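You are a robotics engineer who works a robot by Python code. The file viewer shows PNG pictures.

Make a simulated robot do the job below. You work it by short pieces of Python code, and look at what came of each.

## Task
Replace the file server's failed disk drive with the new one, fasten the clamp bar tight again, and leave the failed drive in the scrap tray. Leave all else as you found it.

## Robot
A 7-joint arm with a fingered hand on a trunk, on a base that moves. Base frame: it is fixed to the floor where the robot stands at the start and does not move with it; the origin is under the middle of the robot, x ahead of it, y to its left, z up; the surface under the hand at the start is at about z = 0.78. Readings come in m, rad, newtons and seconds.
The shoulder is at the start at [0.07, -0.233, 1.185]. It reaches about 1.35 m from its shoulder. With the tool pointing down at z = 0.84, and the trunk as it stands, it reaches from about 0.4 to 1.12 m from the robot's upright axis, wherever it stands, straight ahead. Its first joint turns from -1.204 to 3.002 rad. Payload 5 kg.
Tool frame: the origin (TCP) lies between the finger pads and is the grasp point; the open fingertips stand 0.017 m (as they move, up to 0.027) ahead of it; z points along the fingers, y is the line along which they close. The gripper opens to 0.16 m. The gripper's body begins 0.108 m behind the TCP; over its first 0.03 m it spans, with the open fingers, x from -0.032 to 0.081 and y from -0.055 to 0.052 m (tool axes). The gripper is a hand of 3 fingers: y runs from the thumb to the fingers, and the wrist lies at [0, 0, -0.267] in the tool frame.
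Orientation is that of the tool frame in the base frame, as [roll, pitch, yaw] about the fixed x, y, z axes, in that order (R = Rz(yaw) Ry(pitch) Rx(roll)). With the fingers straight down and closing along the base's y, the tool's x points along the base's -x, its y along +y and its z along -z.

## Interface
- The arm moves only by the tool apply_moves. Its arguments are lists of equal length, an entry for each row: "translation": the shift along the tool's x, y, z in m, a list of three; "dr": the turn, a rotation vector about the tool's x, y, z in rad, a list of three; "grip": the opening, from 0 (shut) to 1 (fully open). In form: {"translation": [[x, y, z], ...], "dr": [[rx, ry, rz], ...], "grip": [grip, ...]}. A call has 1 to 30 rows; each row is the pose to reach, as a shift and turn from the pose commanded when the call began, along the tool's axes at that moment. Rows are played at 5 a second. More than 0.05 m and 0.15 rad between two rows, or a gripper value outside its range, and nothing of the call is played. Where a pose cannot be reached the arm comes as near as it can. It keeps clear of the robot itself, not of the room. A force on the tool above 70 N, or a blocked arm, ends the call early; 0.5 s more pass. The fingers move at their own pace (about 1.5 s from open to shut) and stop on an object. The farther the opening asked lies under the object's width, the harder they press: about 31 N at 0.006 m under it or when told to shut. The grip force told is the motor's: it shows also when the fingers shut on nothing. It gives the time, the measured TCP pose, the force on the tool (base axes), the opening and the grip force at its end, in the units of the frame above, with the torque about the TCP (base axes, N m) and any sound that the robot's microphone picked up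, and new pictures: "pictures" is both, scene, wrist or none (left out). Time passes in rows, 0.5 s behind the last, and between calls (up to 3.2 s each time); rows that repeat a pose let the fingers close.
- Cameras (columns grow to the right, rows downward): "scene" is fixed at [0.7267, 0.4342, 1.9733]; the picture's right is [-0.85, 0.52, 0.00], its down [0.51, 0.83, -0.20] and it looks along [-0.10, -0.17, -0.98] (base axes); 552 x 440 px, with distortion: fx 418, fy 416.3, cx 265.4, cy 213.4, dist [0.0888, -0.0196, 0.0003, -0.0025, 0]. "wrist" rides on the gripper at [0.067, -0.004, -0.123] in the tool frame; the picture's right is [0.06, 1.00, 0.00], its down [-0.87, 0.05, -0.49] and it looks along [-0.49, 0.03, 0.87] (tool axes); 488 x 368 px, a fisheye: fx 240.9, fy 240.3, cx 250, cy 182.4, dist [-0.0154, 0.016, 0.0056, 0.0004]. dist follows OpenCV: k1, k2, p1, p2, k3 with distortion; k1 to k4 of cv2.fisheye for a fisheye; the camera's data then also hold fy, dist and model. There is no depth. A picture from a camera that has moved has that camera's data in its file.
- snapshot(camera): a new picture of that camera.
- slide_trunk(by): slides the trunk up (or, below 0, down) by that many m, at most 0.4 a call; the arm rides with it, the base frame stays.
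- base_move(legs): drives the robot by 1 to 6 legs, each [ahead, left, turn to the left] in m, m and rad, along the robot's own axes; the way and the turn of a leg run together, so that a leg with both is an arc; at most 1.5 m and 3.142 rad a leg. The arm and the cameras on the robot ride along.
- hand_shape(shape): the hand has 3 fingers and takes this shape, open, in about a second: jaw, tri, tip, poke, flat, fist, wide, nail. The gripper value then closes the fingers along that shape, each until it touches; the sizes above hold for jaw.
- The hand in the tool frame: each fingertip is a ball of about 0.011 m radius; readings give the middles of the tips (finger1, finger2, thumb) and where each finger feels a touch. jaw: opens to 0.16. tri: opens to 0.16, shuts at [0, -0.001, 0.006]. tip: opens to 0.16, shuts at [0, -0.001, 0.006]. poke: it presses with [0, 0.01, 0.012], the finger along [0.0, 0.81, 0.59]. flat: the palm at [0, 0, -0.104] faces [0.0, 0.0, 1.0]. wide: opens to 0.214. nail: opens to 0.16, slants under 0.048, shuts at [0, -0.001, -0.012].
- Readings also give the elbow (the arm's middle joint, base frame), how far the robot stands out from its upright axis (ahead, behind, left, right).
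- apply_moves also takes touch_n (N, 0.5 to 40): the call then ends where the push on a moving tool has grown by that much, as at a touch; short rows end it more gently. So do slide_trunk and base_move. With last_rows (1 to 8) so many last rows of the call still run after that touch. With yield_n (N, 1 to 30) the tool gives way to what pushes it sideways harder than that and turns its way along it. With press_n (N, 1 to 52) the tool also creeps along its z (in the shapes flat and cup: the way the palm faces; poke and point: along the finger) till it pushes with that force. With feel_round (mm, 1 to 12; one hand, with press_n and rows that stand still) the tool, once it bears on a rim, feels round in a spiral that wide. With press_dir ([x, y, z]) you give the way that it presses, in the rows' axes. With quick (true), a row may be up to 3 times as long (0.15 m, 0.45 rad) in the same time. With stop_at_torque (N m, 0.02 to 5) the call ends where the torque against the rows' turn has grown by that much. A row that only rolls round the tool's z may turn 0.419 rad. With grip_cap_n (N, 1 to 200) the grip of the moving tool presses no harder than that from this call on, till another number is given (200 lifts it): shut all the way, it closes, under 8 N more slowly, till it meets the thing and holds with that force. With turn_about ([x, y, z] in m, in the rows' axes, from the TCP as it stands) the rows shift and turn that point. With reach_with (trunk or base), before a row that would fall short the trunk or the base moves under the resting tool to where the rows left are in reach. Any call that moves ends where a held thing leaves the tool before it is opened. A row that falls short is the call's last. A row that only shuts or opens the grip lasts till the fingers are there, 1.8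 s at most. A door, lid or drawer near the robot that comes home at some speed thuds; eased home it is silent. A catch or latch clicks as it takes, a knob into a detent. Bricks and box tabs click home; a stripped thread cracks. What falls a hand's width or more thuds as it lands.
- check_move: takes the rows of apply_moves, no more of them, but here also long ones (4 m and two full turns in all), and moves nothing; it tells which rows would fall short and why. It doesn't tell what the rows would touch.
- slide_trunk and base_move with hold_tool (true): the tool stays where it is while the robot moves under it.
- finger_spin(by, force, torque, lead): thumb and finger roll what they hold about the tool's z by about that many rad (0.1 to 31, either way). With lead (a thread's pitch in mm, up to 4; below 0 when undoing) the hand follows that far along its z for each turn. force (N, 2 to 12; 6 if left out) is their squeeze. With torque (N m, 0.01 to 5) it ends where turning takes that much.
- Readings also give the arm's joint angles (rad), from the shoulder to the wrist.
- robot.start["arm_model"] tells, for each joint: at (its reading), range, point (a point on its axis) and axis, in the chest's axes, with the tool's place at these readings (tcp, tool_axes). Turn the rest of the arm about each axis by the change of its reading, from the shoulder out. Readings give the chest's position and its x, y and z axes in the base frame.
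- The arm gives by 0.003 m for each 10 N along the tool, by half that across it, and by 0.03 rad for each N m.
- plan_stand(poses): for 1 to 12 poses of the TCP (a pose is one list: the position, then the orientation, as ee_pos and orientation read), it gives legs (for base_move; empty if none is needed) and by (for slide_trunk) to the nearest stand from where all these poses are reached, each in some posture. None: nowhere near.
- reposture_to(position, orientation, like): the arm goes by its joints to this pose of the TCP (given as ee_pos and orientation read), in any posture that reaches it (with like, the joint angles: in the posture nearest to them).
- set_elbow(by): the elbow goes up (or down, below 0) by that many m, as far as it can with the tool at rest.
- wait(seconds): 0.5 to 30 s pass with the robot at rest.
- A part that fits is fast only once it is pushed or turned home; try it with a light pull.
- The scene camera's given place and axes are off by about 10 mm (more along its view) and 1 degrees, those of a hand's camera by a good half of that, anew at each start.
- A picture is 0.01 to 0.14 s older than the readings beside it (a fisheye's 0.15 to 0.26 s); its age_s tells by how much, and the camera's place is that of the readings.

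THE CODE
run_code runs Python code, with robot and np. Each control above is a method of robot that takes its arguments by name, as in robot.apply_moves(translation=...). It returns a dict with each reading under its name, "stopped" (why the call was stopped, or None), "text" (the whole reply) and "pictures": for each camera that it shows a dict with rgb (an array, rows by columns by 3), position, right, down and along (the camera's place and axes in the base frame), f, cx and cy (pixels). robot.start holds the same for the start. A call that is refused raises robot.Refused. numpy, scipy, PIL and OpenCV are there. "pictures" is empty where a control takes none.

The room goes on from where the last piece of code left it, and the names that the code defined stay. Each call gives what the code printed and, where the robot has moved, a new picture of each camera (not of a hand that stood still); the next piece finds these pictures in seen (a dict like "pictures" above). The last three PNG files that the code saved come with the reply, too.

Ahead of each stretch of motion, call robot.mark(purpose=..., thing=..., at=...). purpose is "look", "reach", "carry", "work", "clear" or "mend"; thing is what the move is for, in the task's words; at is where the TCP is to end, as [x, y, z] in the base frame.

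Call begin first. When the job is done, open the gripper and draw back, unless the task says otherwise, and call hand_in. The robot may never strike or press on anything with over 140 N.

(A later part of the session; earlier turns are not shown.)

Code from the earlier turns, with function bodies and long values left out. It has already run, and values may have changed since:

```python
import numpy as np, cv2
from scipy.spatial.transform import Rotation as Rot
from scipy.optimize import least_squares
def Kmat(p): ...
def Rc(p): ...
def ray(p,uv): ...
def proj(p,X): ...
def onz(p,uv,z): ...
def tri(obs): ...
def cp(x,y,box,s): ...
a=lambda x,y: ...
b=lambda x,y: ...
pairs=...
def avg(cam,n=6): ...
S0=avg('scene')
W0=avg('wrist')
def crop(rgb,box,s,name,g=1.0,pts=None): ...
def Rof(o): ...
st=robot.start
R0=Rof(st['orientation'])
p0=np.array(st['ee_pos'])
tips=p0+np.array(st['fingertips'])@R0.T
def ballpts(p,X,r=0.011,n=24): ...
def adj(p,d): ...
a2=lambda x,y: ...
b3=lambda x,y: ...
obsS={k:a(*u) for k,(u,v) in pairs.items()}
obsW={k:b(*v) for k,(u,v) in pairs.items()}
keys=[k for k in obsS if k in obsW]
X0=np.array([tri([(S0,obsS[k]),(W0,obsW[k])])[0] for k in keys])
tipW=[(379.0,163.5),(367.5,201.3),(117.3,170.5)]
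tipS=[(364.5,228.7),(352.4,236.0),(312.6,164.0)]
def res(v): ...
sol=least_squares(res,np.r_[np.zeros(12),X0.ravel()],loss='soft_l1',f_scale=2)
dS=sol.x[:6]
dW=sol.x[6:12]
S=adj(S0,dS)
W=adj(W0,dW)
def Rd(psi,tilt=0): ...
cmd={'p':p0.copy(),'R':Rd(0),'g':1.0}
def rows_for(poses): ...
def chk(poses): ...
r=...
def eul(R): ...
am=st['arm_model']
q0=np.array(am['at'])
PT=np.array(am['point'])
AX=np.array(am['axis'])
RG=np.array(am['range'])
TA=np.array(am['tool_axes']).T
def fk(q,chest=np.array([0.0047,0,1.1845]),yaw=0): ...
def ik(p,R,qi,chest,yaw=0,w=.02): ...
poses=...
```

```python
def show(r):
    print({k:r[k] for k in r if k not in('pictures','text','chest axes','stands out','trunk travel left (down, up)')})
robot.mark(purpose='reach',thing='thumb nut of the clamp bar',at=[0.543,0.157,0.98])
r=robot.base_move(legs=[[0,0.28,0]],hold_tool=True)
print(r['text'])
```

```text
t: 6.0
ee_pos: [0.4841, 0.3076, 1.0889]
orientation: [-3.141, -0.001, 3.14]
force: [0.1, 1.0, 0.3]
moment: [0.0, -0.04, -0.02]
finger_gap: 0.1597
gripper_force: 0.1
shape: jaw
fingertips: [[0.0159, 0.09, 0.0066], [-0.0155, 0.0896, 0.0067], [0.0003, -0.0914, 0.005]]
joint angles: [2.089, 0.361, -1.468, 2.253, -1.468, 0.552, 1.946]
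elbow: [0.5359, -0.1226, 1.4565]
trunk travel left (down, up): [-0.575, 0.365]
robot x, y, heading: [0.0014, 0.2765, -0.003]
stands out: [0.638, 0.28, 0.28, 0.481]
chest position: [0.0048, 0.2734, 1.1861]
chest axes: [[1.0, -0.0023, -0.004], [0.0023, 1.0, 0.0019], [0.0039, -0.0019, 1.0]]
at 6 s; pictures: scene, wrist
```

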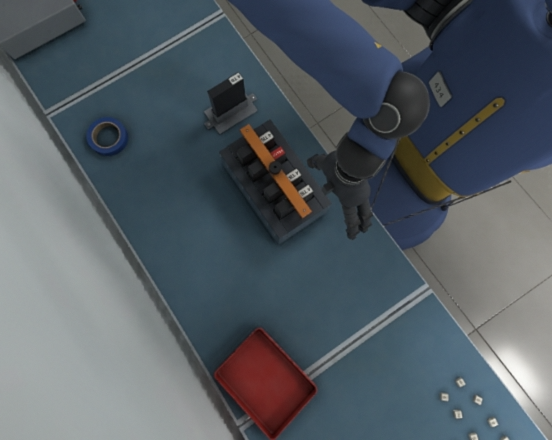

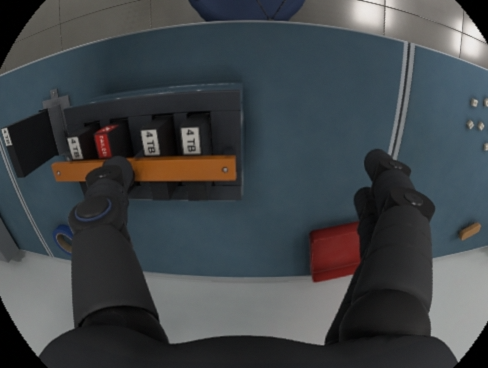

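```python
last=r
VIEWS={}
def keep(name,r=None,n=4):
    r=r or last
    p=avg('wrist',n);p['ee']=np.array(r['ee_pos']);p['eR']=Rof(r['orientation']);p['tips']=np.array(r['fingertips']);VIEWS[name]=p
    print(name,'cam in tool',p['eR'].T@(p['position']-p['ee']))
    return p
W0['ee']=p0;W0['eR']=R0;W0['tips']=np.array(st['fingertips']);VIEWS['w0']=W0
keep('w1')
z=robot.check_move(translation=[[0,0,0]],dr=[[0,0,0]],grip=[1]);print(z['text'])
print(np.array(last['ee_pos'])+np.array(last['fingertips'])@Rof(last['orientation']).T)
last=robot.hand_shape(shape='tip');print(last['text'])
z=robot.check_move(translation=[[0,0,0]],dr=[[0,0,0]],grip=[1]);print(z['text'])
```

```text
w1 cam in tool [ 0.0679 -0.0029 -0.1221]
every row is in reach
fingertips at the last pose, as now bent (base frame): [[0.467, 0.399, 1.082], [0.497, 0.398, 1.082], [0.482, 0.217, 1.084]]
[[0.4683 0.3976 1.0823]
 [0.4997 0.3972 1.0821]
 [0.4836 0.2162 1.084 ]]
t: 6.9
ee_pos: [0.4837, 0.3065, 1.0884]
orientation: [3.141, -0.001, 3.14]
force: [1.0, 0.7, 0.1]
moment: [-0.01, 0.03, 0.02]
finger_gap: 0.1597
gripper_force: 0.2
shape: tip
fingertips: [[0.0159, 0.09, 0.0066], [-0.0155, 0.0896, 0.0067], [0.0003, -0.0914, 0.005]]
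joint angles: [2.089, 0.361, -1.47, 2.253, -1.468, 0.552, 1.946]
elbow: [0.5359, -0.1226, 1.4565]
trunk travel left (down, up): [-0.575, 0.365]
robot x, y, heading: [0.0014, 0.2764, -0.003]
stands out: [0.638, 0.28, 0.28, 0.482]
chest position: [0.0048, 0.2738, 1.1854]
chest axes: [[1.0, -0.0022, -0.0039], [0.0022, 1.0, 0.0025], [0.0039, -0.0025, 1.0]]
every row is in reach
fingertips at the last pose, as now bent (base frame): [[0.467, 0.399, 1.082], [0.497, 0.398, 1.082], [0.482, 0.217, 1.084]]
at 7 s; pictures: scene, wrist
```

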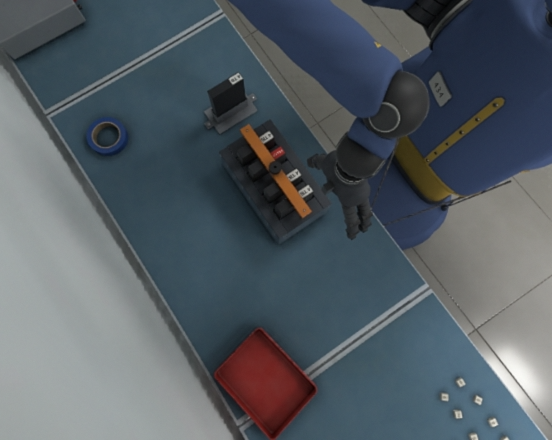

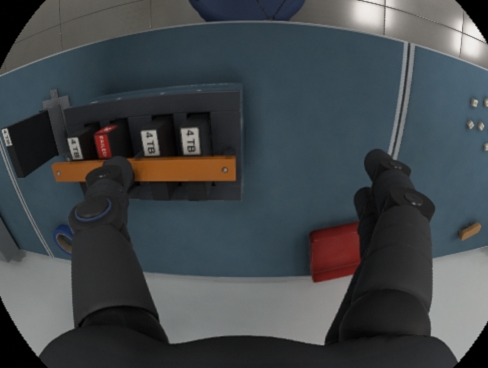

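```python
import time
from scipy.spatial.transform import Slerp
FK='fingertips at the last pose, as now bent (base frame)'
rng=np.random.default_rng(0)
def getcmd(n=12,amp=.08):
    tp=np.array(last['fingertips']);A=[];B=[]
    for i in range(n):
        t=rng.uniform(-amp,amp,3);t[2]=-abs(t[2])*.6
        z=robot.check_move(translation=[t.tolist()],dr=[[0,0,0]],grip=[cmd['g']])
        A.append(tp+t);B.append(np.array(z[FK]))
    A=np.concatenate(A);B=np.concatenate(B)
    R=Rot.align_vectors(B-B.mean(0),A-A.mean(0))[0].as_matrix();p=B.mean(0)-R@A.mean(0)
    return p,R,np.std(B-A@R.T-p)
def sync(n=12):
    p,R,e=getcmd(n)
    print('cmd',p,'dp',(p-cmd['p'])*1000,'dR deg',np.degrees(Rot.from_matrix(R@cmd['R'].T).as_rotvec()),'fit',round(e,5),'meas-cmd',(np.array(last['ee_pos'])-p)*1000)
    cmd['p'],cmd['R']=p,R
t0=time.time();sync();print(time.time()-t0)
def path(wps,v=.04,w=.13,ease=True,blend=0.0):
    """wps: list of (p,R,g); returns evenly spaced poses from the commanded pose, eased at the ends"""
    P=[cmd['p']]+[np.array(x[0],float) for x in wps];Rs=[cmd['R']]+[x[1] for x in wps];G=[cmd['g']]+[x[2] for x in wps]
    L=[max(np.linalg.norm(P[i+1]-P[i])/v,Rot.from_matrix(Rs[i].T@Rs[i+1]).magnitude()/w,1e-3) for i in range(len(wps))]
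    s=np.r_[0,np.cumsum(L)];sl=Slerp(s,Rot.from_matrix(Rs));P=np.array(P)
    n=int(np.ceil(s[-1]+(1.2 if ease and s[-1]>2 else 0)));n=max(n,1)
    inc=np.ones(n)
    if ease and n>=4: inc[0]=.55;inc[-1]=.35;inc[-2]=.8
    u=np.cumsum(inc)/inc.sum()*s[-1];u=np.minimum(u,s[-1]);out=[]
    for k,x in enumerate(u):
        h=min(blend,x,s[-1]-x);xs=np.linspace(x-h,x+h,9)
        out.append((np.array([np.interp(xs,s,P[:,j]).mean() for j in range(3)]),sl(x).as_matrix(),float(np.interp(x,s,G))))
    return out
def brief(r):
    print('t',r['t'],'stop',r['stopped'],'pos',r['ee_pos'],'ori',r['orientation'],'F',r['force'],'M',r['moment'],'gap',r['finger_gap'],'gf',r['gripper_force'])
    print('  tips',r['fingertips'],'q',r['joint angles'],'elbow',r['elbow'])
    ex={k:r[k] for k in r if k not in('t','stopped','ee_pos','orientation','force','moment','finger_gap','gripper_force','fingertips','joint angles','elbow','pictures','text','chest axes','chest position','stands out','trunk travel left (down, up)','robot x, y, heading','shape')}
    if ex:print('  ',ex)
def play(poses,**kw):
    global last
    assert len(poses)<=30,len(poses)
    last=robot.apply_moves(**rows_for(poses),**kw)
    cmd['p'],cmd['R'],cmd['g']=np.array(poses[-1][0],float),poses[-1][1],poses[-1][2]
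    brief(last)
    if last['stopped'] or any(k in kw for k in('press_n','yield_n','touch_n','stop_at_torque')): sync()
    return last
PSI=93.3
pp=path([([.543,.157,1.05],Rd(PSI),.38)]);print(len(pp));chk(pp)
```

```text
cmd [0.4825 0.3084 1.0893] dp [-2.1122 -4.6671  1.4116] dR deg [-0.0562  0.0476 -0.0518] fit 0.0005 meas-cmd [ 1.2122 -1.9329 -0.9116]
1.6801362037658691
14
every row is in reach
fingertips at the last pose, as now bent (base frame): [[0.454, 0.137, 1.043], [0.452, 0.167, 1.043], [0.634, 0.162, 1.045]]
at 7 s; pictures: scene, wrist
```

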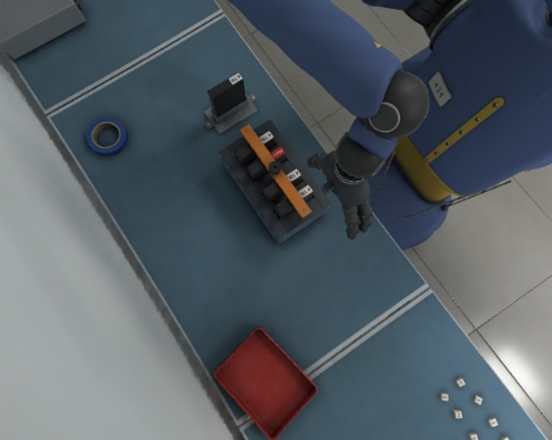

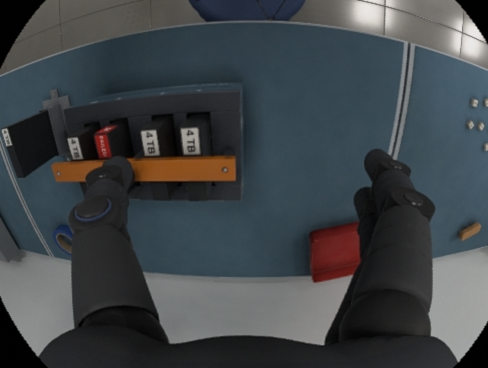

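```python
robot.mark(purpose='reach',thing='thumb nut of the clamp bar',at=[0.543,0.157,0.98])
play(pp)
w2=keep('w2');S2=avg('scene',3)
W=adj(w2,dW)
crop(w2['rgb'],(0,0,488,368),3,'a.png',.7,proj(W,[[.5433,.157,.988],[.5506,.0308,.9666],[.536,.284,.9666],[.4964,.1297,.9568],[.4967,.1096,.957],[.4891,.2523,.9568]]))
```

```text
t 10.7 stop None pos [0.5439, 0.1574, 1.0496] ori [3.135, -0.002, -1.517] F [-0.4, 0.3, -0.1] M [0.0, 0.02, -0.02] gap 0.0606 gf 0.0
  tips [[0.0149, 0.0401, 0.006], [-0.0152, 0.0407, 0.0061], [0.0005, -0.0422, 0.0051]] q [2.313, 0.614, -1.913, 2.299, -1.25, 0.517, 0.035] elbow [0.4352, -0.2509, 1.5012]
   {"joints allow a turn about the tool's z of": [2.967, -2.967]}
w2 cam in tool [ 0.066  -0.0032 -0.123 ]
at 11 s; pictures: scene, wrist, a.png
```

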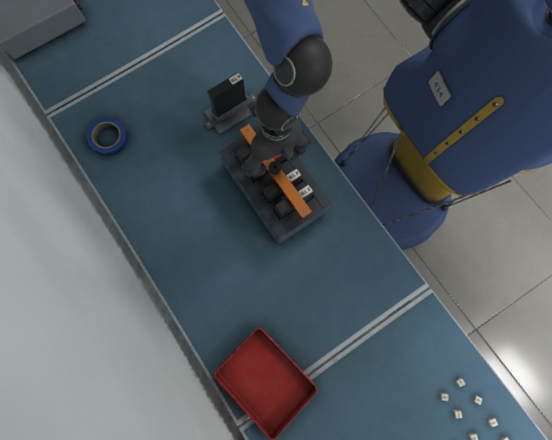

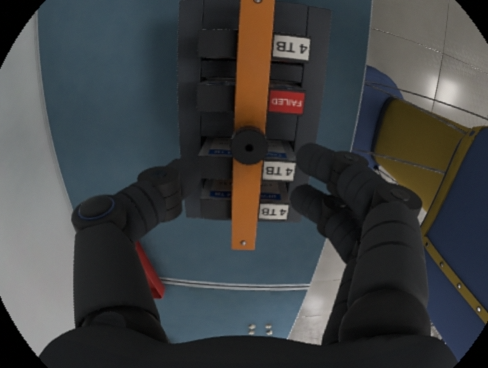

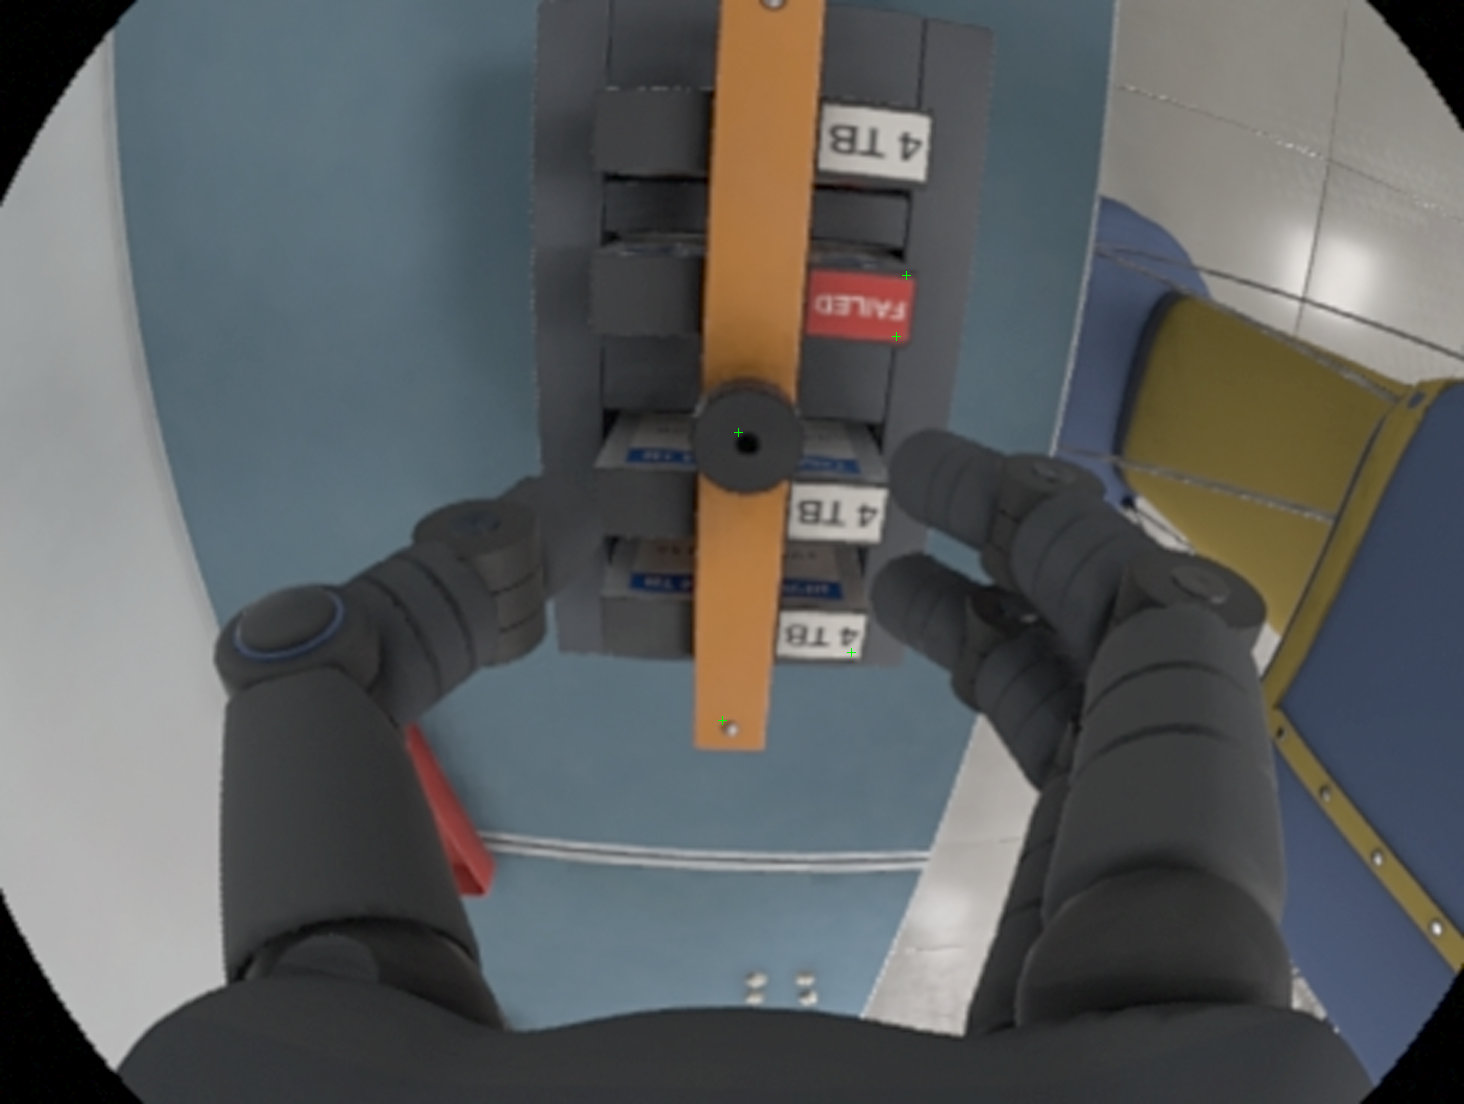

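```python
w2['cp']=cmd['p'].copy();w2['cR']=cmd['R'].copy()
print(cmd['R'].T@(w2['position']-cmd['p']),cmd['R'].T@Rc(w2),w2['eR'].T@Rc(w2))
crop(w2['rgb'],(170,0,340,130),8,'a.png',.6)
crop(w2['rgb'],(170,120,340,260),8,'b.png',.6)
crop(W0['rgb'],(40,80,250,210),7,'c.png',.6)
```

```text
[ 0.0654 -0.0046 -0.1227] [[ 0.0604 -0.8696 -0.4903]
 [ 0.9981  0.0506  0.0332]
 [-0.0041 -0.4914  0.871 ]] [[ 0.0642 -0.8684 -0.4919]
 [ 0.9979  0.0572  0.0294]
 [ 0.0026 -0.4928  0.8702]]
at 11 s; pictures: a.png, b.png, c.png
```

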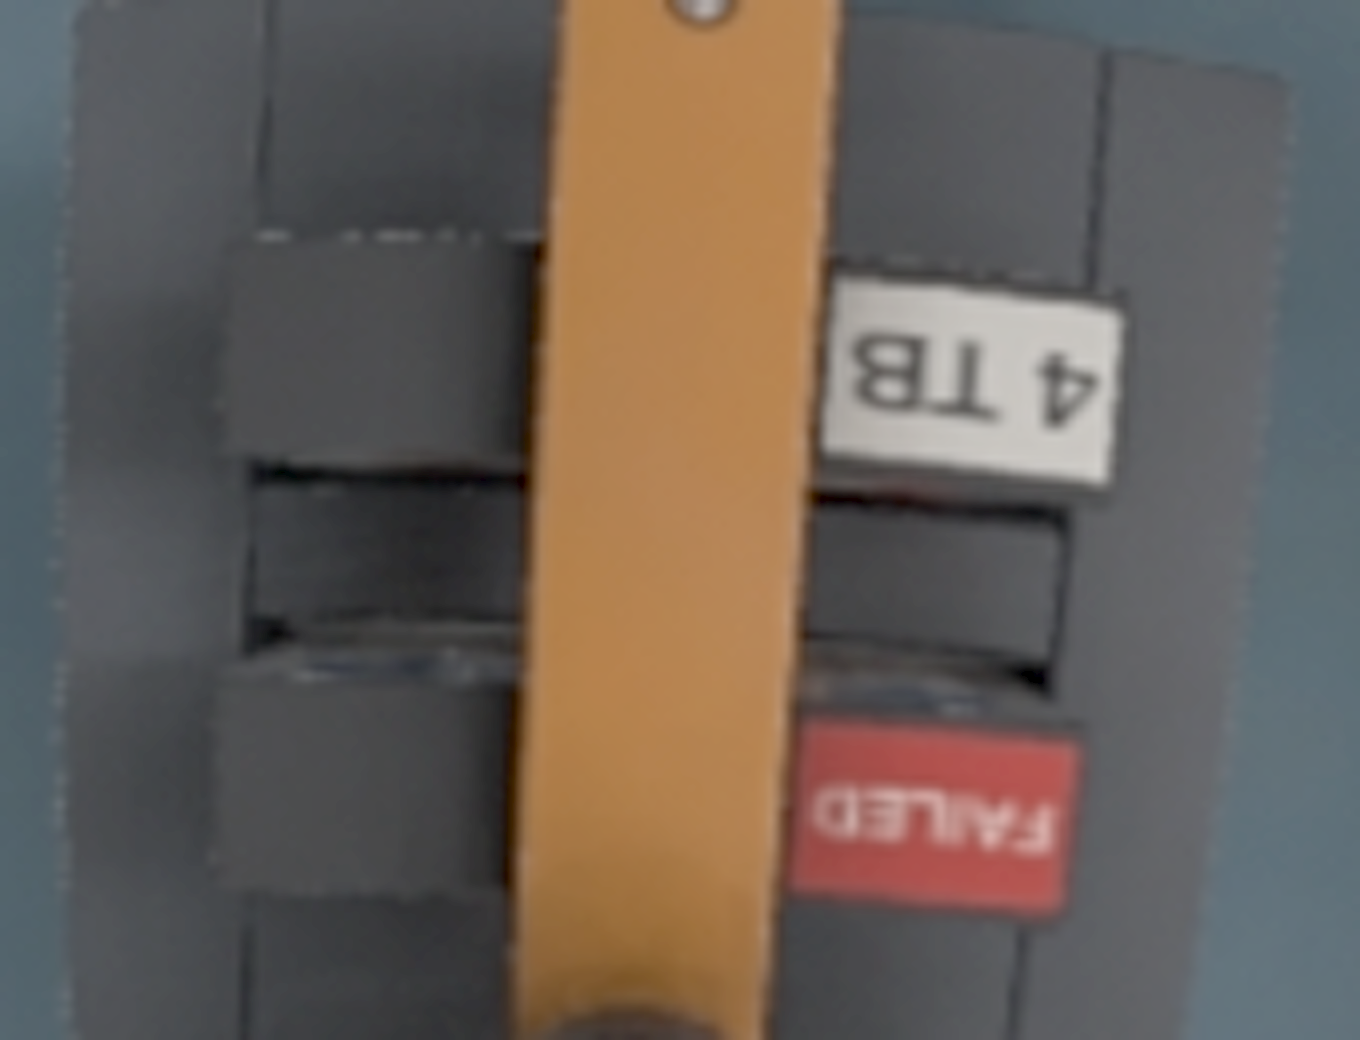

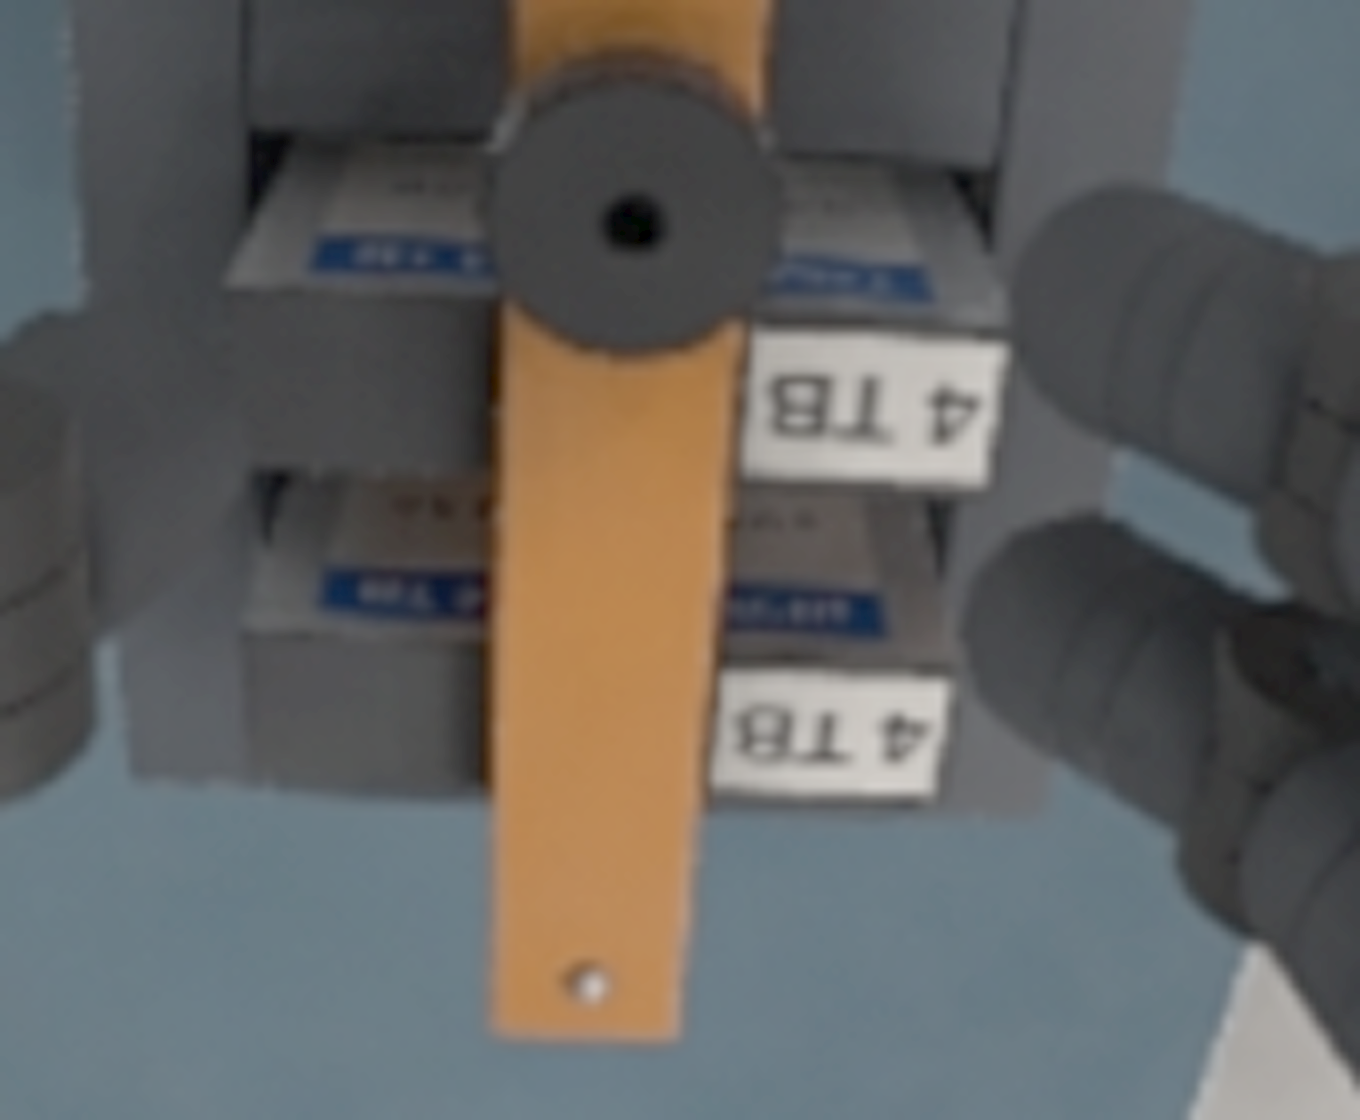

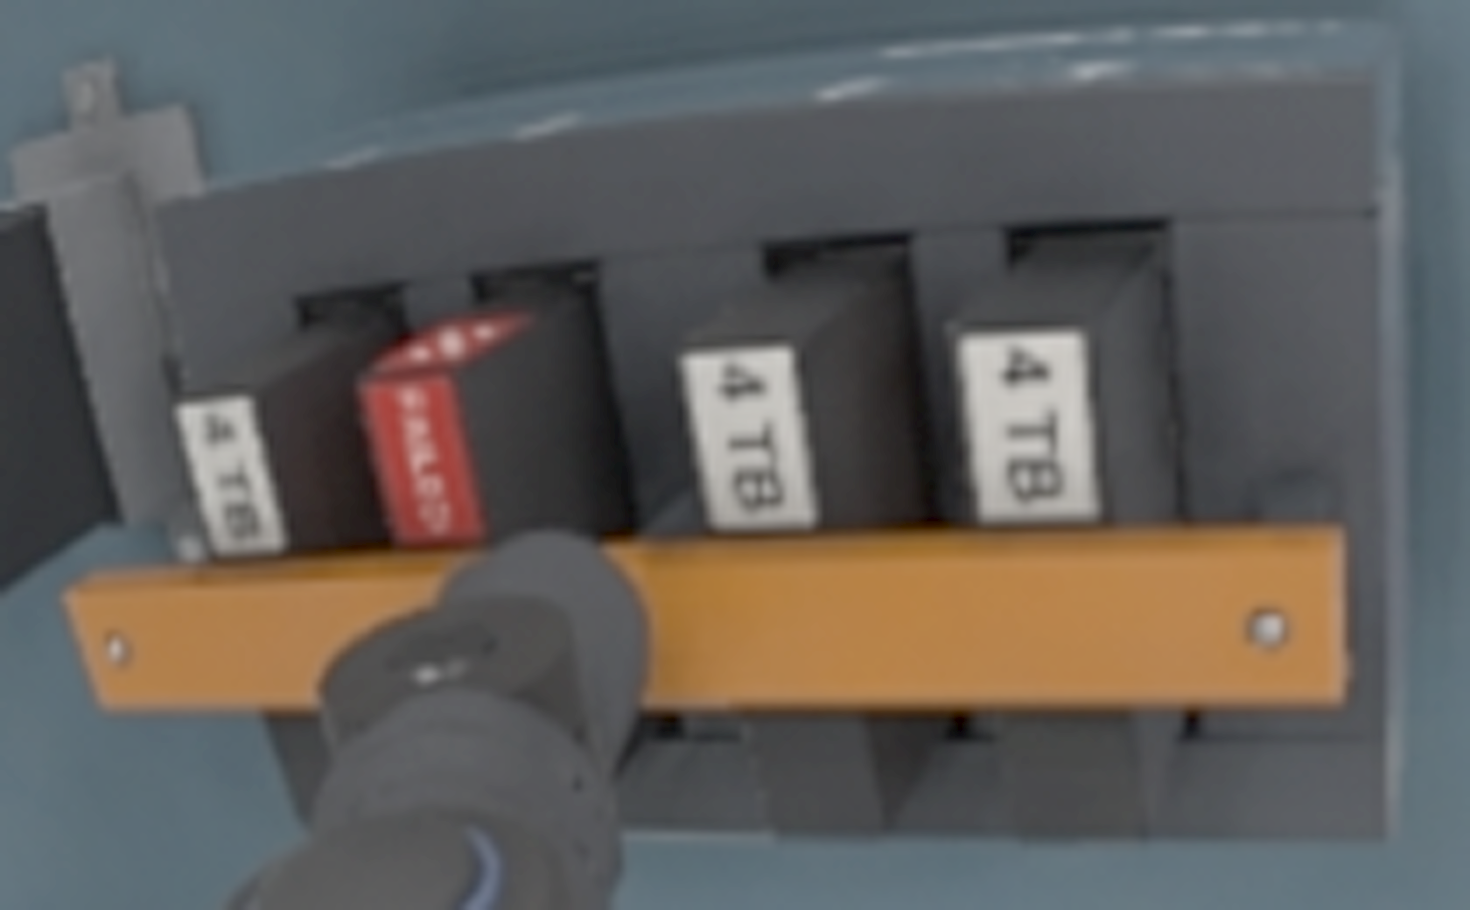

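```python
A8=lambda x,y:cp(x,y,(170,0),8);B8=lambda x,y:cp(x,y,(170,120),8);C7=lambda x,y:cp(x,y,(40,80),7);S8=lambda x,y:cp(x,y,(215,115),8)
OBS={'S':dict(obsS),'w0':dict(obsW),'w2':{}}
OBS['w0'].update({'pinR':C7(116,649),'pinL':C7(1268,628),'barLn':C7(1343,528),'barLf':C7(1345,703),'barRn':C7(64,594),'barRf':C7(102,710),
 'lab4 nL':C7(1085,331),'lab4 nR':C7(957,335),'lab3 nL':C7(792,346),'lab3 nR':C7(682,353),'red nL':C7(450,376),'red nR':C7(362,383),'lab1 nL':C7(250,396),'lab1 nR':C7(177,404),
 'lab4 fL':C7(1100,517),'lab4 fR':C7(979,521),'lab3 fL':C7(815,525),'lab3 fR':C7(714,530),'lab1 fL':C7(285,549),'lab1 fR':C7(220,555),'box nL':C7(1378,72),'box fL':C7(1388,836),'box nR':C7(157,207)})
OBS['w2']={'pinL':B8(588,984),'pinR':A8(701,-2),'barLn':B8(679,1040),'barLf':B8(493,1034),'lab4 nL':B8(935,797),'lab4 nR':B8(950,680),'lab4 fL':B8(711,789),'lab4 fR':B8(719,670),
 'lab3 nL':B8(988,489),'lab3 nR':B8(1007,343),'lab3 fL':B8(740,475),'lab3 fR':B8(751,327),'red nL':A8(1060,916),'red nR':A8(1082,741),'lab1 nL':A8(1107,486),'lab1 nR':A8(1122,309),'lab1 fL':A8(820,451),'lab1 fR':A8(833,275),
 'box nR':A8(1295,80),'box nL':B8(1046,816),'box fL':B8(130,775),'knob':B8(634,221),'t_frontL':b3(929,860),'die1':b3(805,979),'die2':b3(756,980),'die3':b3(808,997),'die4':b3(754,998)}
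OBS['S']['knob']=S8(482,413)
for v in('S','w0'): OBS[v].pop('traynR',None)
TIPOBS={'w0':tipW,'w2':[B8(1122,308),B8(1072,628),None]}
GROUPS=[['barLn','barLf','barRn','barRf'],['pinL','pinR'],'LAB',['box nL','box fL','box nR'],['t_frontL','t_backR'],['die1','die2','die3','die4'],['new nL','newlab fL','new fL']]
MT=np.array([0.067,-0.004,-0.123]);MR=np.array([[0.0612,-0.8693,-0.4905],[0.9981,0.0528,0.0311],[-0.001,-0.4915,0.8709]]);MR=Rot.from_matrix(MR).as_matrix()
def toolpose(p):
    R=Rot.from_matrix(Rc(p)).as_matrix()@MR.T;return p['position']-R@MT,R
def BA(verbose=True,sp=.0003,sr=.0007):
    global dS,dW,PTS,CAM
    names=[v for v in OBS if v!='S'];cnt={}
    for v in OBS:
        for k in OBS[v]:cnt[k]=cnt.get(k,0)+1
    ks=[k for k in cnt if cnt[k]>1]
    cams0={'S':adj(S0,dS),**{v:adj(VIEWS[v],dW) for v in names}}
    X0=np.array([tri([(cams0[v],OBS[v][k]) for v in OBS if k in OBS[v]])[0] for k in ks])
    idx={v:[i for i,k in enumerate(ks) if k in OBS[v]] for v in OBS};uv={v:np.array([OBS[v][ks[i]] for i in idx[v]]) for v in OBS}
    n=12+6*len(names)
    def cams(x):return {'S':adj(S0,x[:6]),**{v:adj(VIEWS[v],x[6:12]+x[12+6*i:18+6*i]) for i,v in enumerate(names)}}
    def res(x):
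        C=cams(x);X=x[n:].reshape(-1,3);D=dict(zip(ks,X))
        r=[x[:3]/[.008,.008,.015],x[3:6]/.012,x[6:9]/.005,x[9:12]/.007,(x[12:n].reshape(-1,6)/([sp]*3+[sr]*3)).ravel()]
        for v in OBS:r.append(((proj(C[v],X[idx[v]])-uv[v])/.35).ravel())
        for v,t in TIPOBS.items():
            p,R=toolpose(VIEWS[v]);T=p+VIEWS[v]['tips']@R.T
            for j in range(3):
                if t[j] is not None:r.append((proj(C[v],T[j])-t[j])/2.)
        p,R=toolpose(W0);r.append(((proj(C['S'],p+W0['tips']@R.T)-tipS)/1.2).ravel())
        for g in GROUPS:
            g=[k for k in ks if k[:3] in('lab','red')] if g=='LAB' else [k for k in g if k in D]
            if len(g)>1:z=np.array([D[k][2] for k in g]);r.append((z-z.mean())/.0004)
        r.append([(D['t_frontL'][2]-.78)/.008])
        return np.concatenate(r)
    s=least_squares(res,np.r_[dS,dW,np.zeros(n-12),X0.ravel()],loss='soft_l1',f_scale=2,x_scale=.001)
    dS=s.x[:6];dW=s.x[6:12];CAM=cams(s.x);X=s.x[n:].reshape(-1,3);PTS=dict(zip(ks,X))
    cov=np.linalg.inv(s.jac.T@s.jac);sd=np.sqrt(np.diag(cov))
    print('cost',s.cost,'dS',dS,'dW',dW,'sd',sd[6:12]);print(dict(zip(names,(s.x[12:n].reshape(-1,6)*1000).round(1).tolist())))
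    if verbose:
        for i,k in enumerate(ks):print(k,X[i],(sd[n+3*i:n+3*i+3]*1000).round(1),{v:(proj(CAM[v],X[i])-OBS[v][k]).round(1).tolist() for v in OBS if k in OBS[v]})
    for v,t in TIPOBS.items():
        p,R=toolpose(VIEWS[v]);T=p+VIEWS[v]['tips']@R.T;print(v,p,[None if t[j] is None else (proj(CAM[v],T[j])-t[j]).round(1) for j in range(3)])
BA()
```

```text
cost 60.41285992012078 dS [ 0.002  -0.0008  0.0166  0.0153 -0.0099 -0.0137] dW [ 0.0025  0.0004 -0.007   0.0092 -0.0002  0.0044] sd [0.0008 0.0007 0.0014 0.0019 0.0024 0.0039]
{'w0': [-0.1, 0.1, -0.2, 0.0, -0.2, 0.3], 'w2': [0.1, -0.1, 0.2, 0.1, 0.2, -0.3]}
pinR [0.5483 0.033  0.9714] [1.1 1.1 1.4] {'S': [-0.0, 0.0], 'w0': [0.2, 0.3], 'w2': [0.2, -0.1]}
pinL [0.5338 0.2833 0.9714] [0.5 0.5 1.4] {'S': [0.1, 0.1], 'w0': [-0.1, 0.0], 'w2': [-0.0, -0.0]}
barLn [0.518  0.295  0.9698] [0.7 0.5 1.4] {'S': [0.5, 0.1], 'w0': [-0.1, 1.5], 'w2': [0.7, -0.0]}
barLf [0.5472 0.2965 0.9703] [0.5 0.5 1.4] {'S': [-0.1, -0.4], 'w0': [0.2, -0.2], 'w2': [-0.3, -0.1]}
barRn [0.5359 0.0192 0.9701] [1.2 1.3 1.4] {'S': [-0.0, 0.0], 'w0': [0.0, -0.0]}
barRf [0.5633 0.0206 0.9703] [1.2 1.4 1.4] {'S': [-0.3, 0.1], 'w0': [0.1, -0.2]}
lab4 nL [0.4872 0.2518 0.9607] [0.5 0.6 1.3] {'S': [0.4, 0.2], 'w0': [-0.3, -0.1], 'w2': [-0.2, 0.1]}
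lab4 nR [0.4885 0.2311 0.9608] [0.6 0.6 1.3] {'S': [-0.8, -0.3], 'w0': [0.5, 0.2], 'w2': [0.4, -0.1]}
lab3 nL [0.49   0.2009 0.9609] [0.6 0.6 1.3] {'S': [0.4, 0.3], 'w0': [-0.1, -0.1], 'w2': [-0.2, -0.1]}
lab3 nR [0.4912 0.1803 0.9608] [0.6 0.7 1.3] {'S': [-0.7, -0.2], 'w0': [0.2, 0.0], 'w2': [0.2, 0.1]}
red nL [0.4944 0.1303 0.9608] [0.8 0.8 1.3] {'S': [0.2, 0.4], 'w0': [-0.2, -0.1], 'w2': [-0.1, -0.1]}
red nR [0.4952 0.1094 0.9607] [0.8 0.8 1.3] {'S': [-0.7, -0.1], 'w0': [0.0, -0.1], 'w2': [0.1, 0.1]}
lab1 nL [0.4973 0.0794 0.9606] [0.9 0.9 1.3] {'S': [0.5, 0.3], 'w0': [-0.3, 0.1], 'w2': [-0.0, -0.0]}
lab1 nR [0.4984 0.0587 0.9606] [1.  1.  1.3] {'S': [-0.4, 0.0], 'w0': [-0.1, 0.2], 'w2': [0.2, 0.2]}
box nL [0.4508 0.2948 0.9067] [0.7 0.8 1.6] {'S': [1.3, -0.4], 'w0': [-0.1, -0.0], 'w2': [-0.6, 0.0]}
box fL [0.6156 0.3036 0.9067] [0.7 0.6 1.6] {'S': [-0.3, -0.4], 'w0': [0.4, 0.5], 'w2': [0.4, -0.2]}
box nR [0.4668 0.0114 0.9068] [1.3 1.3 1.6] {'S': [0.8, 0.1], 'w0': [-0.3, -0.4], 'w2': [-0.5, -0.1]}
new nL [ 0.4786 -0.1106  0.9421] [1.8 2.2 1.7] {'S': [-0.2, 0.4], 'w0': [-0.3, -0.1]}
newlab fL [ 0.5118 -0.1106  0.9423] [1.8 2.1 1.7] {'S': [-0.2, -0.2], 'w0': [0.3, -0.1]}
new fL [ 0.5753 -0.103   0.9421] [1.7 2.  1.7] {'S': [0.1, 0.1], 'w0': [-0.2, 0.1]}
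standscrew [ 0.4474 -0.1209  0.7923] [1.9 3.  3.2] {'S': [-0.1, 0.1], 'w0': [-0.1, -0.1]}
t_frontL [0.3195 0.6154 0.7837] [2.2 2.6 2.9] {'S': [0.2, -0.4], 'w0': [0.2, 0.5], 'w2': [0.1, -0.2]}
t_backR [ 0.9977 -0.3821  0.7838] [3.8 4.3 2.9] {'S': [-0.0, -0.4], 'w0': [1.2, -0.1]}
die1 [0.3986 0.8426 0.7939] [2.8 3.9 3.1] {'S': [-0.0, 0.1], 'w0': [-0.1, 0.0], 'w2': [0.2, -0.0]}
die2 [0.4541 0.8502 0.7939] [2.7 3.9 3.1] {'S': [-0.1, 0.1], 'w0': [-0.1, -0.3], 'w2': [-0.1, 0.1]}
die3 [0.3862 0.8958 0.7938] [3.1 4.3 3.2] {'S': [-0.1, -0.0], 'w2': [0.1, 0.3]}
die4 [0.4493 0.8984 0.7938] [2.9 4.2 3.2] {'S': [-0.0, 0.0], 'w0': [0.0, 0.2], 'w2': [0.3, -0.1]}
trayfR [0.927  0.5058 0.825 ] [2.7 2.1 3.3] {'S': [0.0, 0.0], 'w0': [-0.0, 0.0]}
knob [0.5411 0.1576 0.9933] [0.6 0.8 1.9] {'S': [-0.0, 0.0], 'w2': [0.0, 0.0]}
lab4 fL [0.5194 0.2536 0.9607] [0.5 0.5 1.3] {'w0': [-0.1, -0.2], 'w2': [-0.2, 0.1]}
lab4 fR [0.521  0.2327 0.9609] [0.5 0.5 1.3] {'w0': [0.1, -0.0], 'w2': [-0.0, -0.1]}
lab3 fL [0.5224 0.2024 0.961 ] [0.5 0.6 1.3] {'w0': [0.2, -0.1], 'w2': [-0.1, -0.1]}
lab3 fR [0.5239 0.182  0.9607] [0.6 0.6 1.3] {'w0': [-0.1, -0.1], 'w2': [-0.1, 0.1]}
lab1 fL [0.5294 0.0809 0.9608] [0.9 0.9 1.3] {'w0': [0.1, 0.1], 'w2': [0.1, -0.0]}
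lab1 fR [0.5307 0.0608 0.9606] [1.  1.  1.3] {'w0': [-0.5, -0.1], 'w2': [-0.1, 0.2]}
w0 [0.4834 0.3111 1.0886] [array([-0.4, -1.3]), array([-1.4, -0.7]), array([-2.3,  0.1])]
w2 [0.5432 0.1586 1.0497] [array([1.2, 0.5]), array([0.6, 1. ]), None]
at 11 s; pictures: none, as the robot has not moved
```

```python
def circ(c,r,n=24):
    t=np.linspace(0,2*np.pi,n,endpoint=False);return np.array(c)+r*np.c_[np.cos(t),np.sin(t),0*t]
K=PTS['knob'].copy()
crop(w2['rgb'],(222,118,278,174),18,'a.png',.55,np.r_[proj(CAM['w2'],circ(K,.015)),proj(CAM['w2'],circ(K-[0,0,.012],.015)[15:22]),proj(CAM['w2'],circ(K-[0,0,.023],.015)[15:22])])
crop(S0['rgb'],(260,152,290,182),30,'b.png',.55,np.r_[proj(CAM['S'],circ(K,.015)),proj(CAM['S'],circ(K-[0,0,.023],.015)[0:9])])
crop(w2['rgb'],(222,118,278,174),18,'c.png',.45)
```

```text
at 11 s; pictures: a.png, b.png, c.png
```

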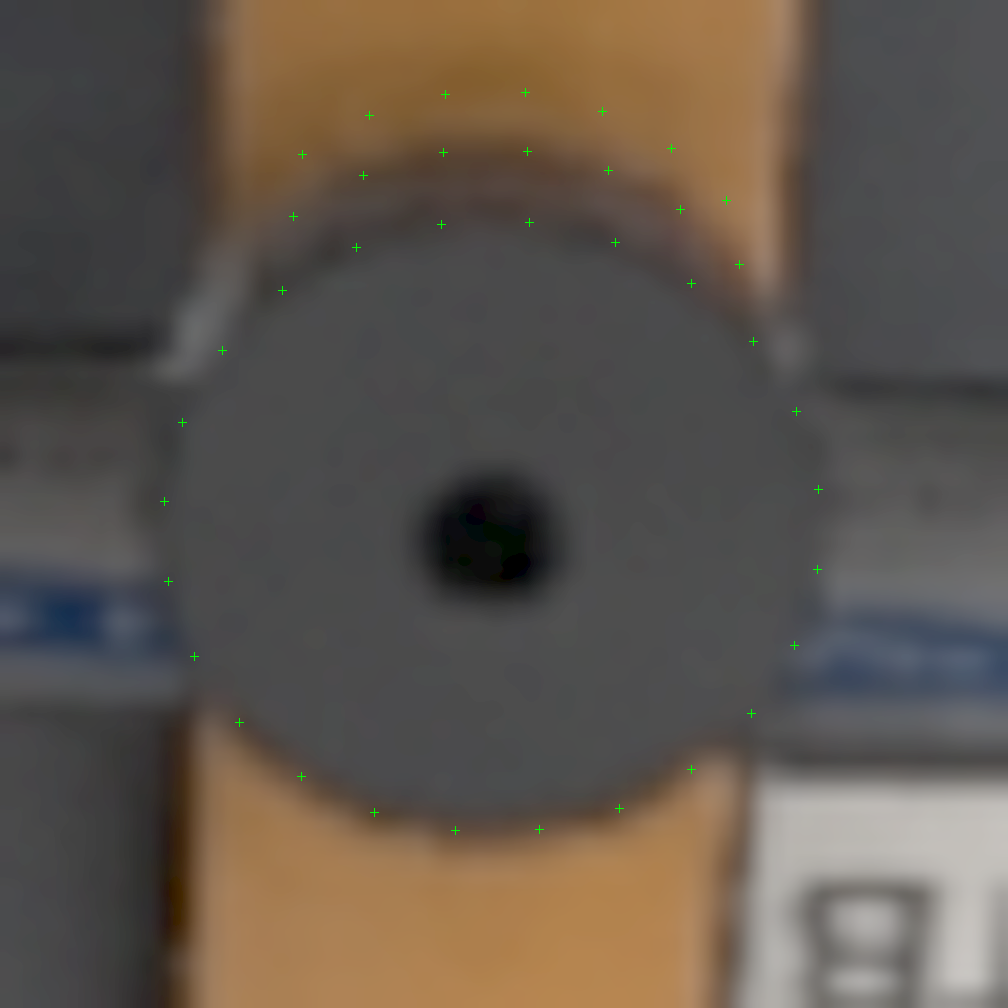

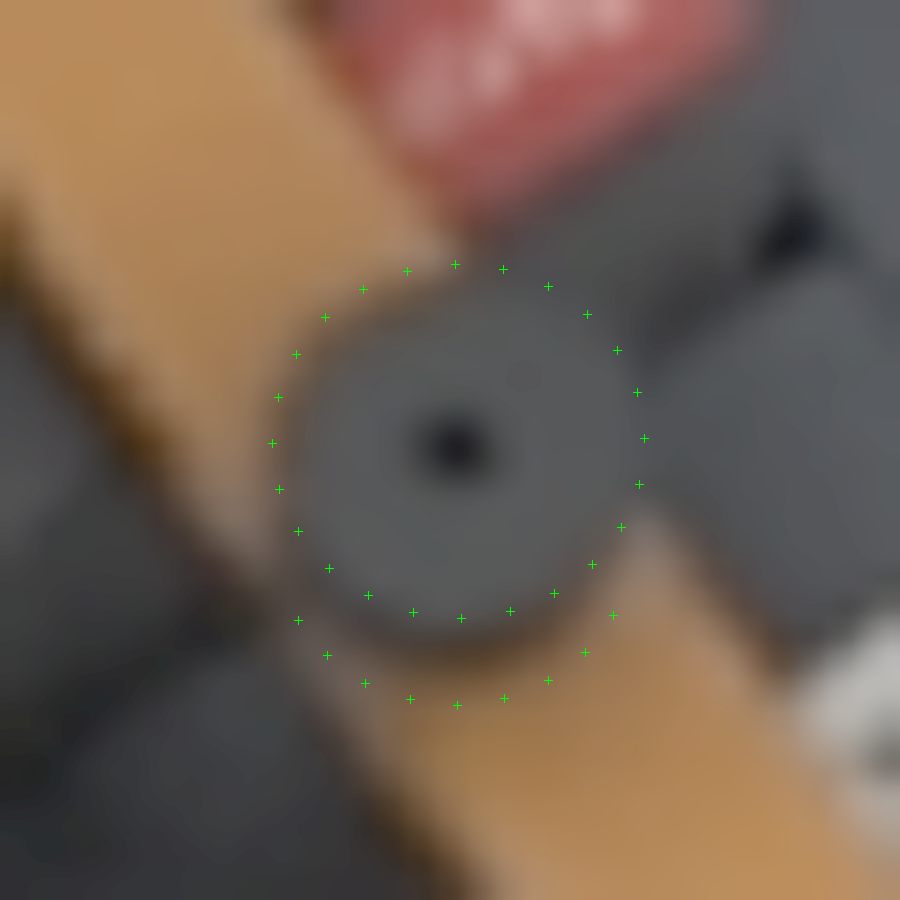

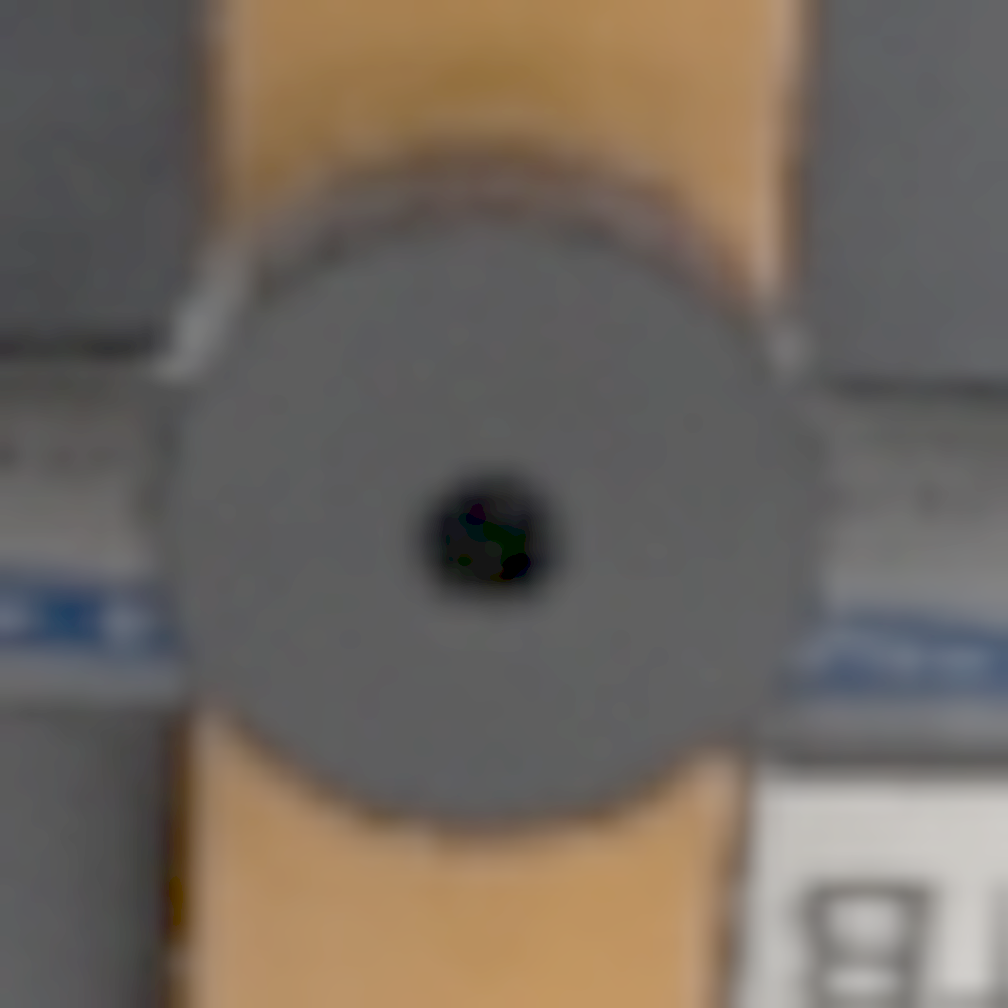

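```python
robot.mark(purpose='reach',thing='thumb nut of the clamp bar',at=[0.541,0.157,0.992])
play(path([([.541,.157,.992],Rd(PSI),.30)],v=.018))
w3=keep('w3');print(toolpose(w3)[0])
W=adj(w3,dW)
crop(w3['rgb'],(150,90,350,260),6,'a.png',.6,proj(W,circ(K,.015)))
```

```text
t 12.2 stop None pos [0.5405, 0.157, 0.9923] ori [3.136, 0.0, -1.517] F [-0.6, 0.1, 0.3] M [0.01, -0.04, -0.01] gap 0.0476 gf 0.0
  tips [[0.0149, 0.0348, 0.006], [-0.0151, 0.0347, 0.0059], [-0.0004, -0.0359, 0.0047]] q [2.234, 0.604, -1.948, 2.334, -1.215, 0.401, 0.07] elbow [0.4576, -0.2483, 1.4702]
   {"joints allow a turn about the tool's z of": [2.967, -2.967]}
w3 cam in tool [ 0.0653 -0.0032 -0.1222]
[0.5397 0.1586 0.9915]
at 12 s; pictures: scene, wrist, a.png
```

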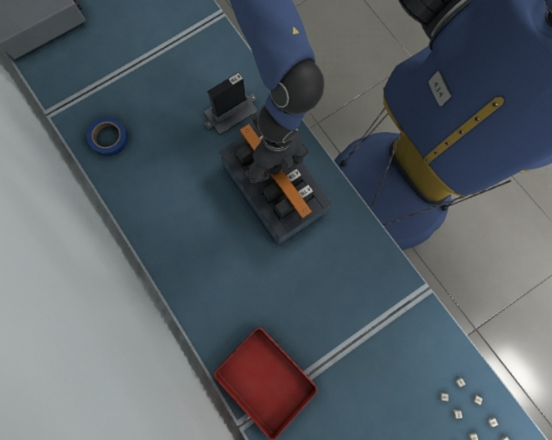

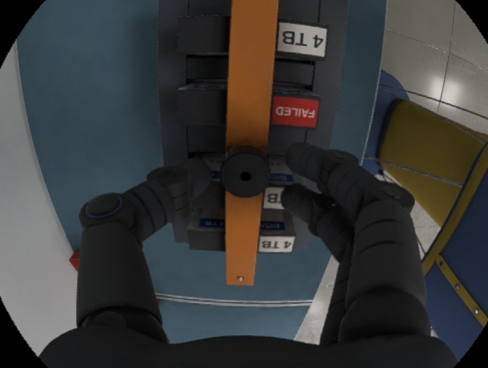

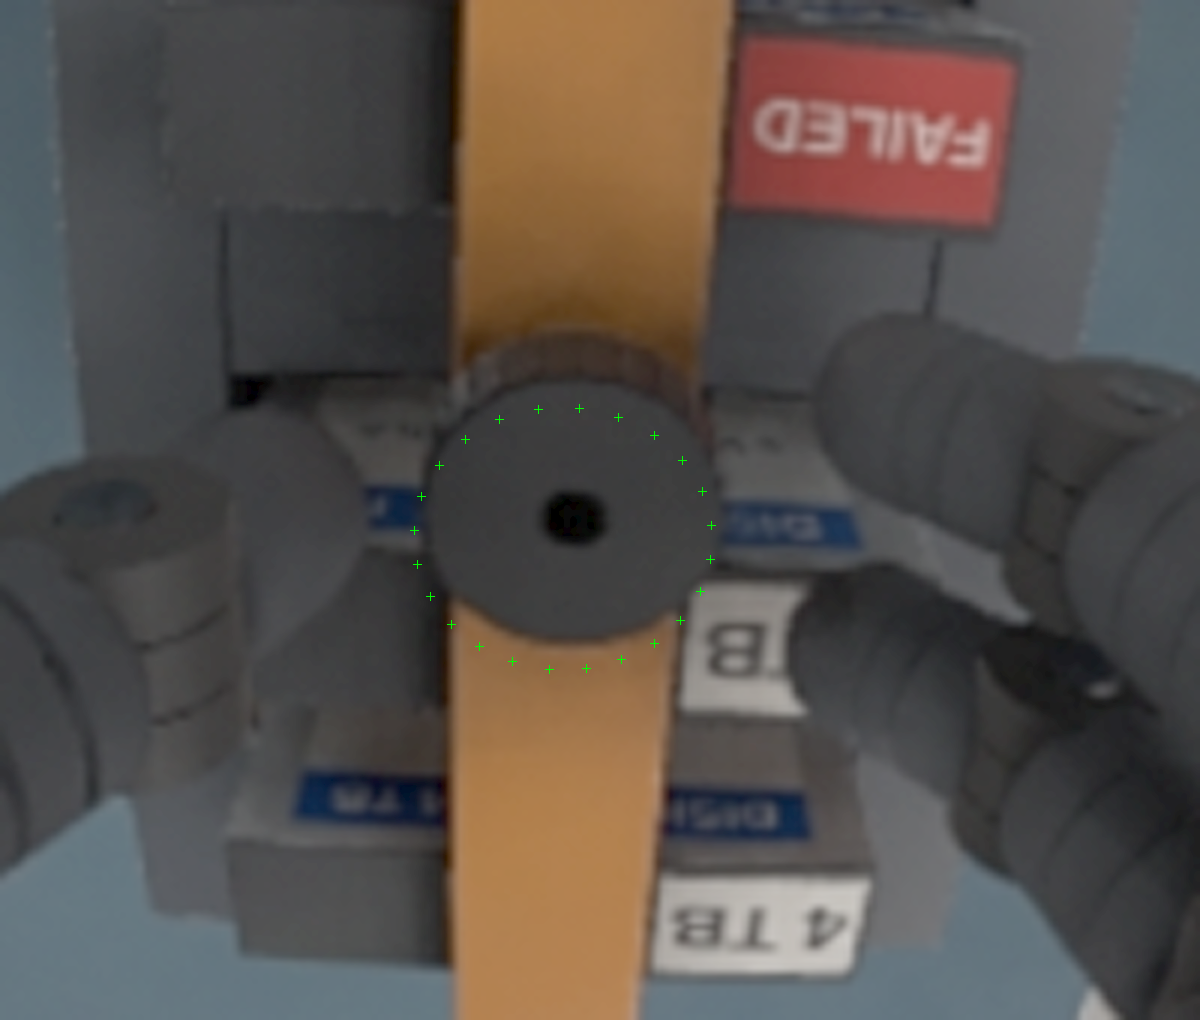

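```python
w3['cp']=cmd['p'].copy();w3['cR']=cmd['R'].copy()
D6=lambda x,y:cp(x,y,(150,90),6)
crop(w3['rgb'],(200,10,350,135),8,'a.png',.6)
crop(w3['rgb'],(165,200,315,310),8,'b.png',.6)
```

```text
at 12 s; pictures: a.png, b.png
```

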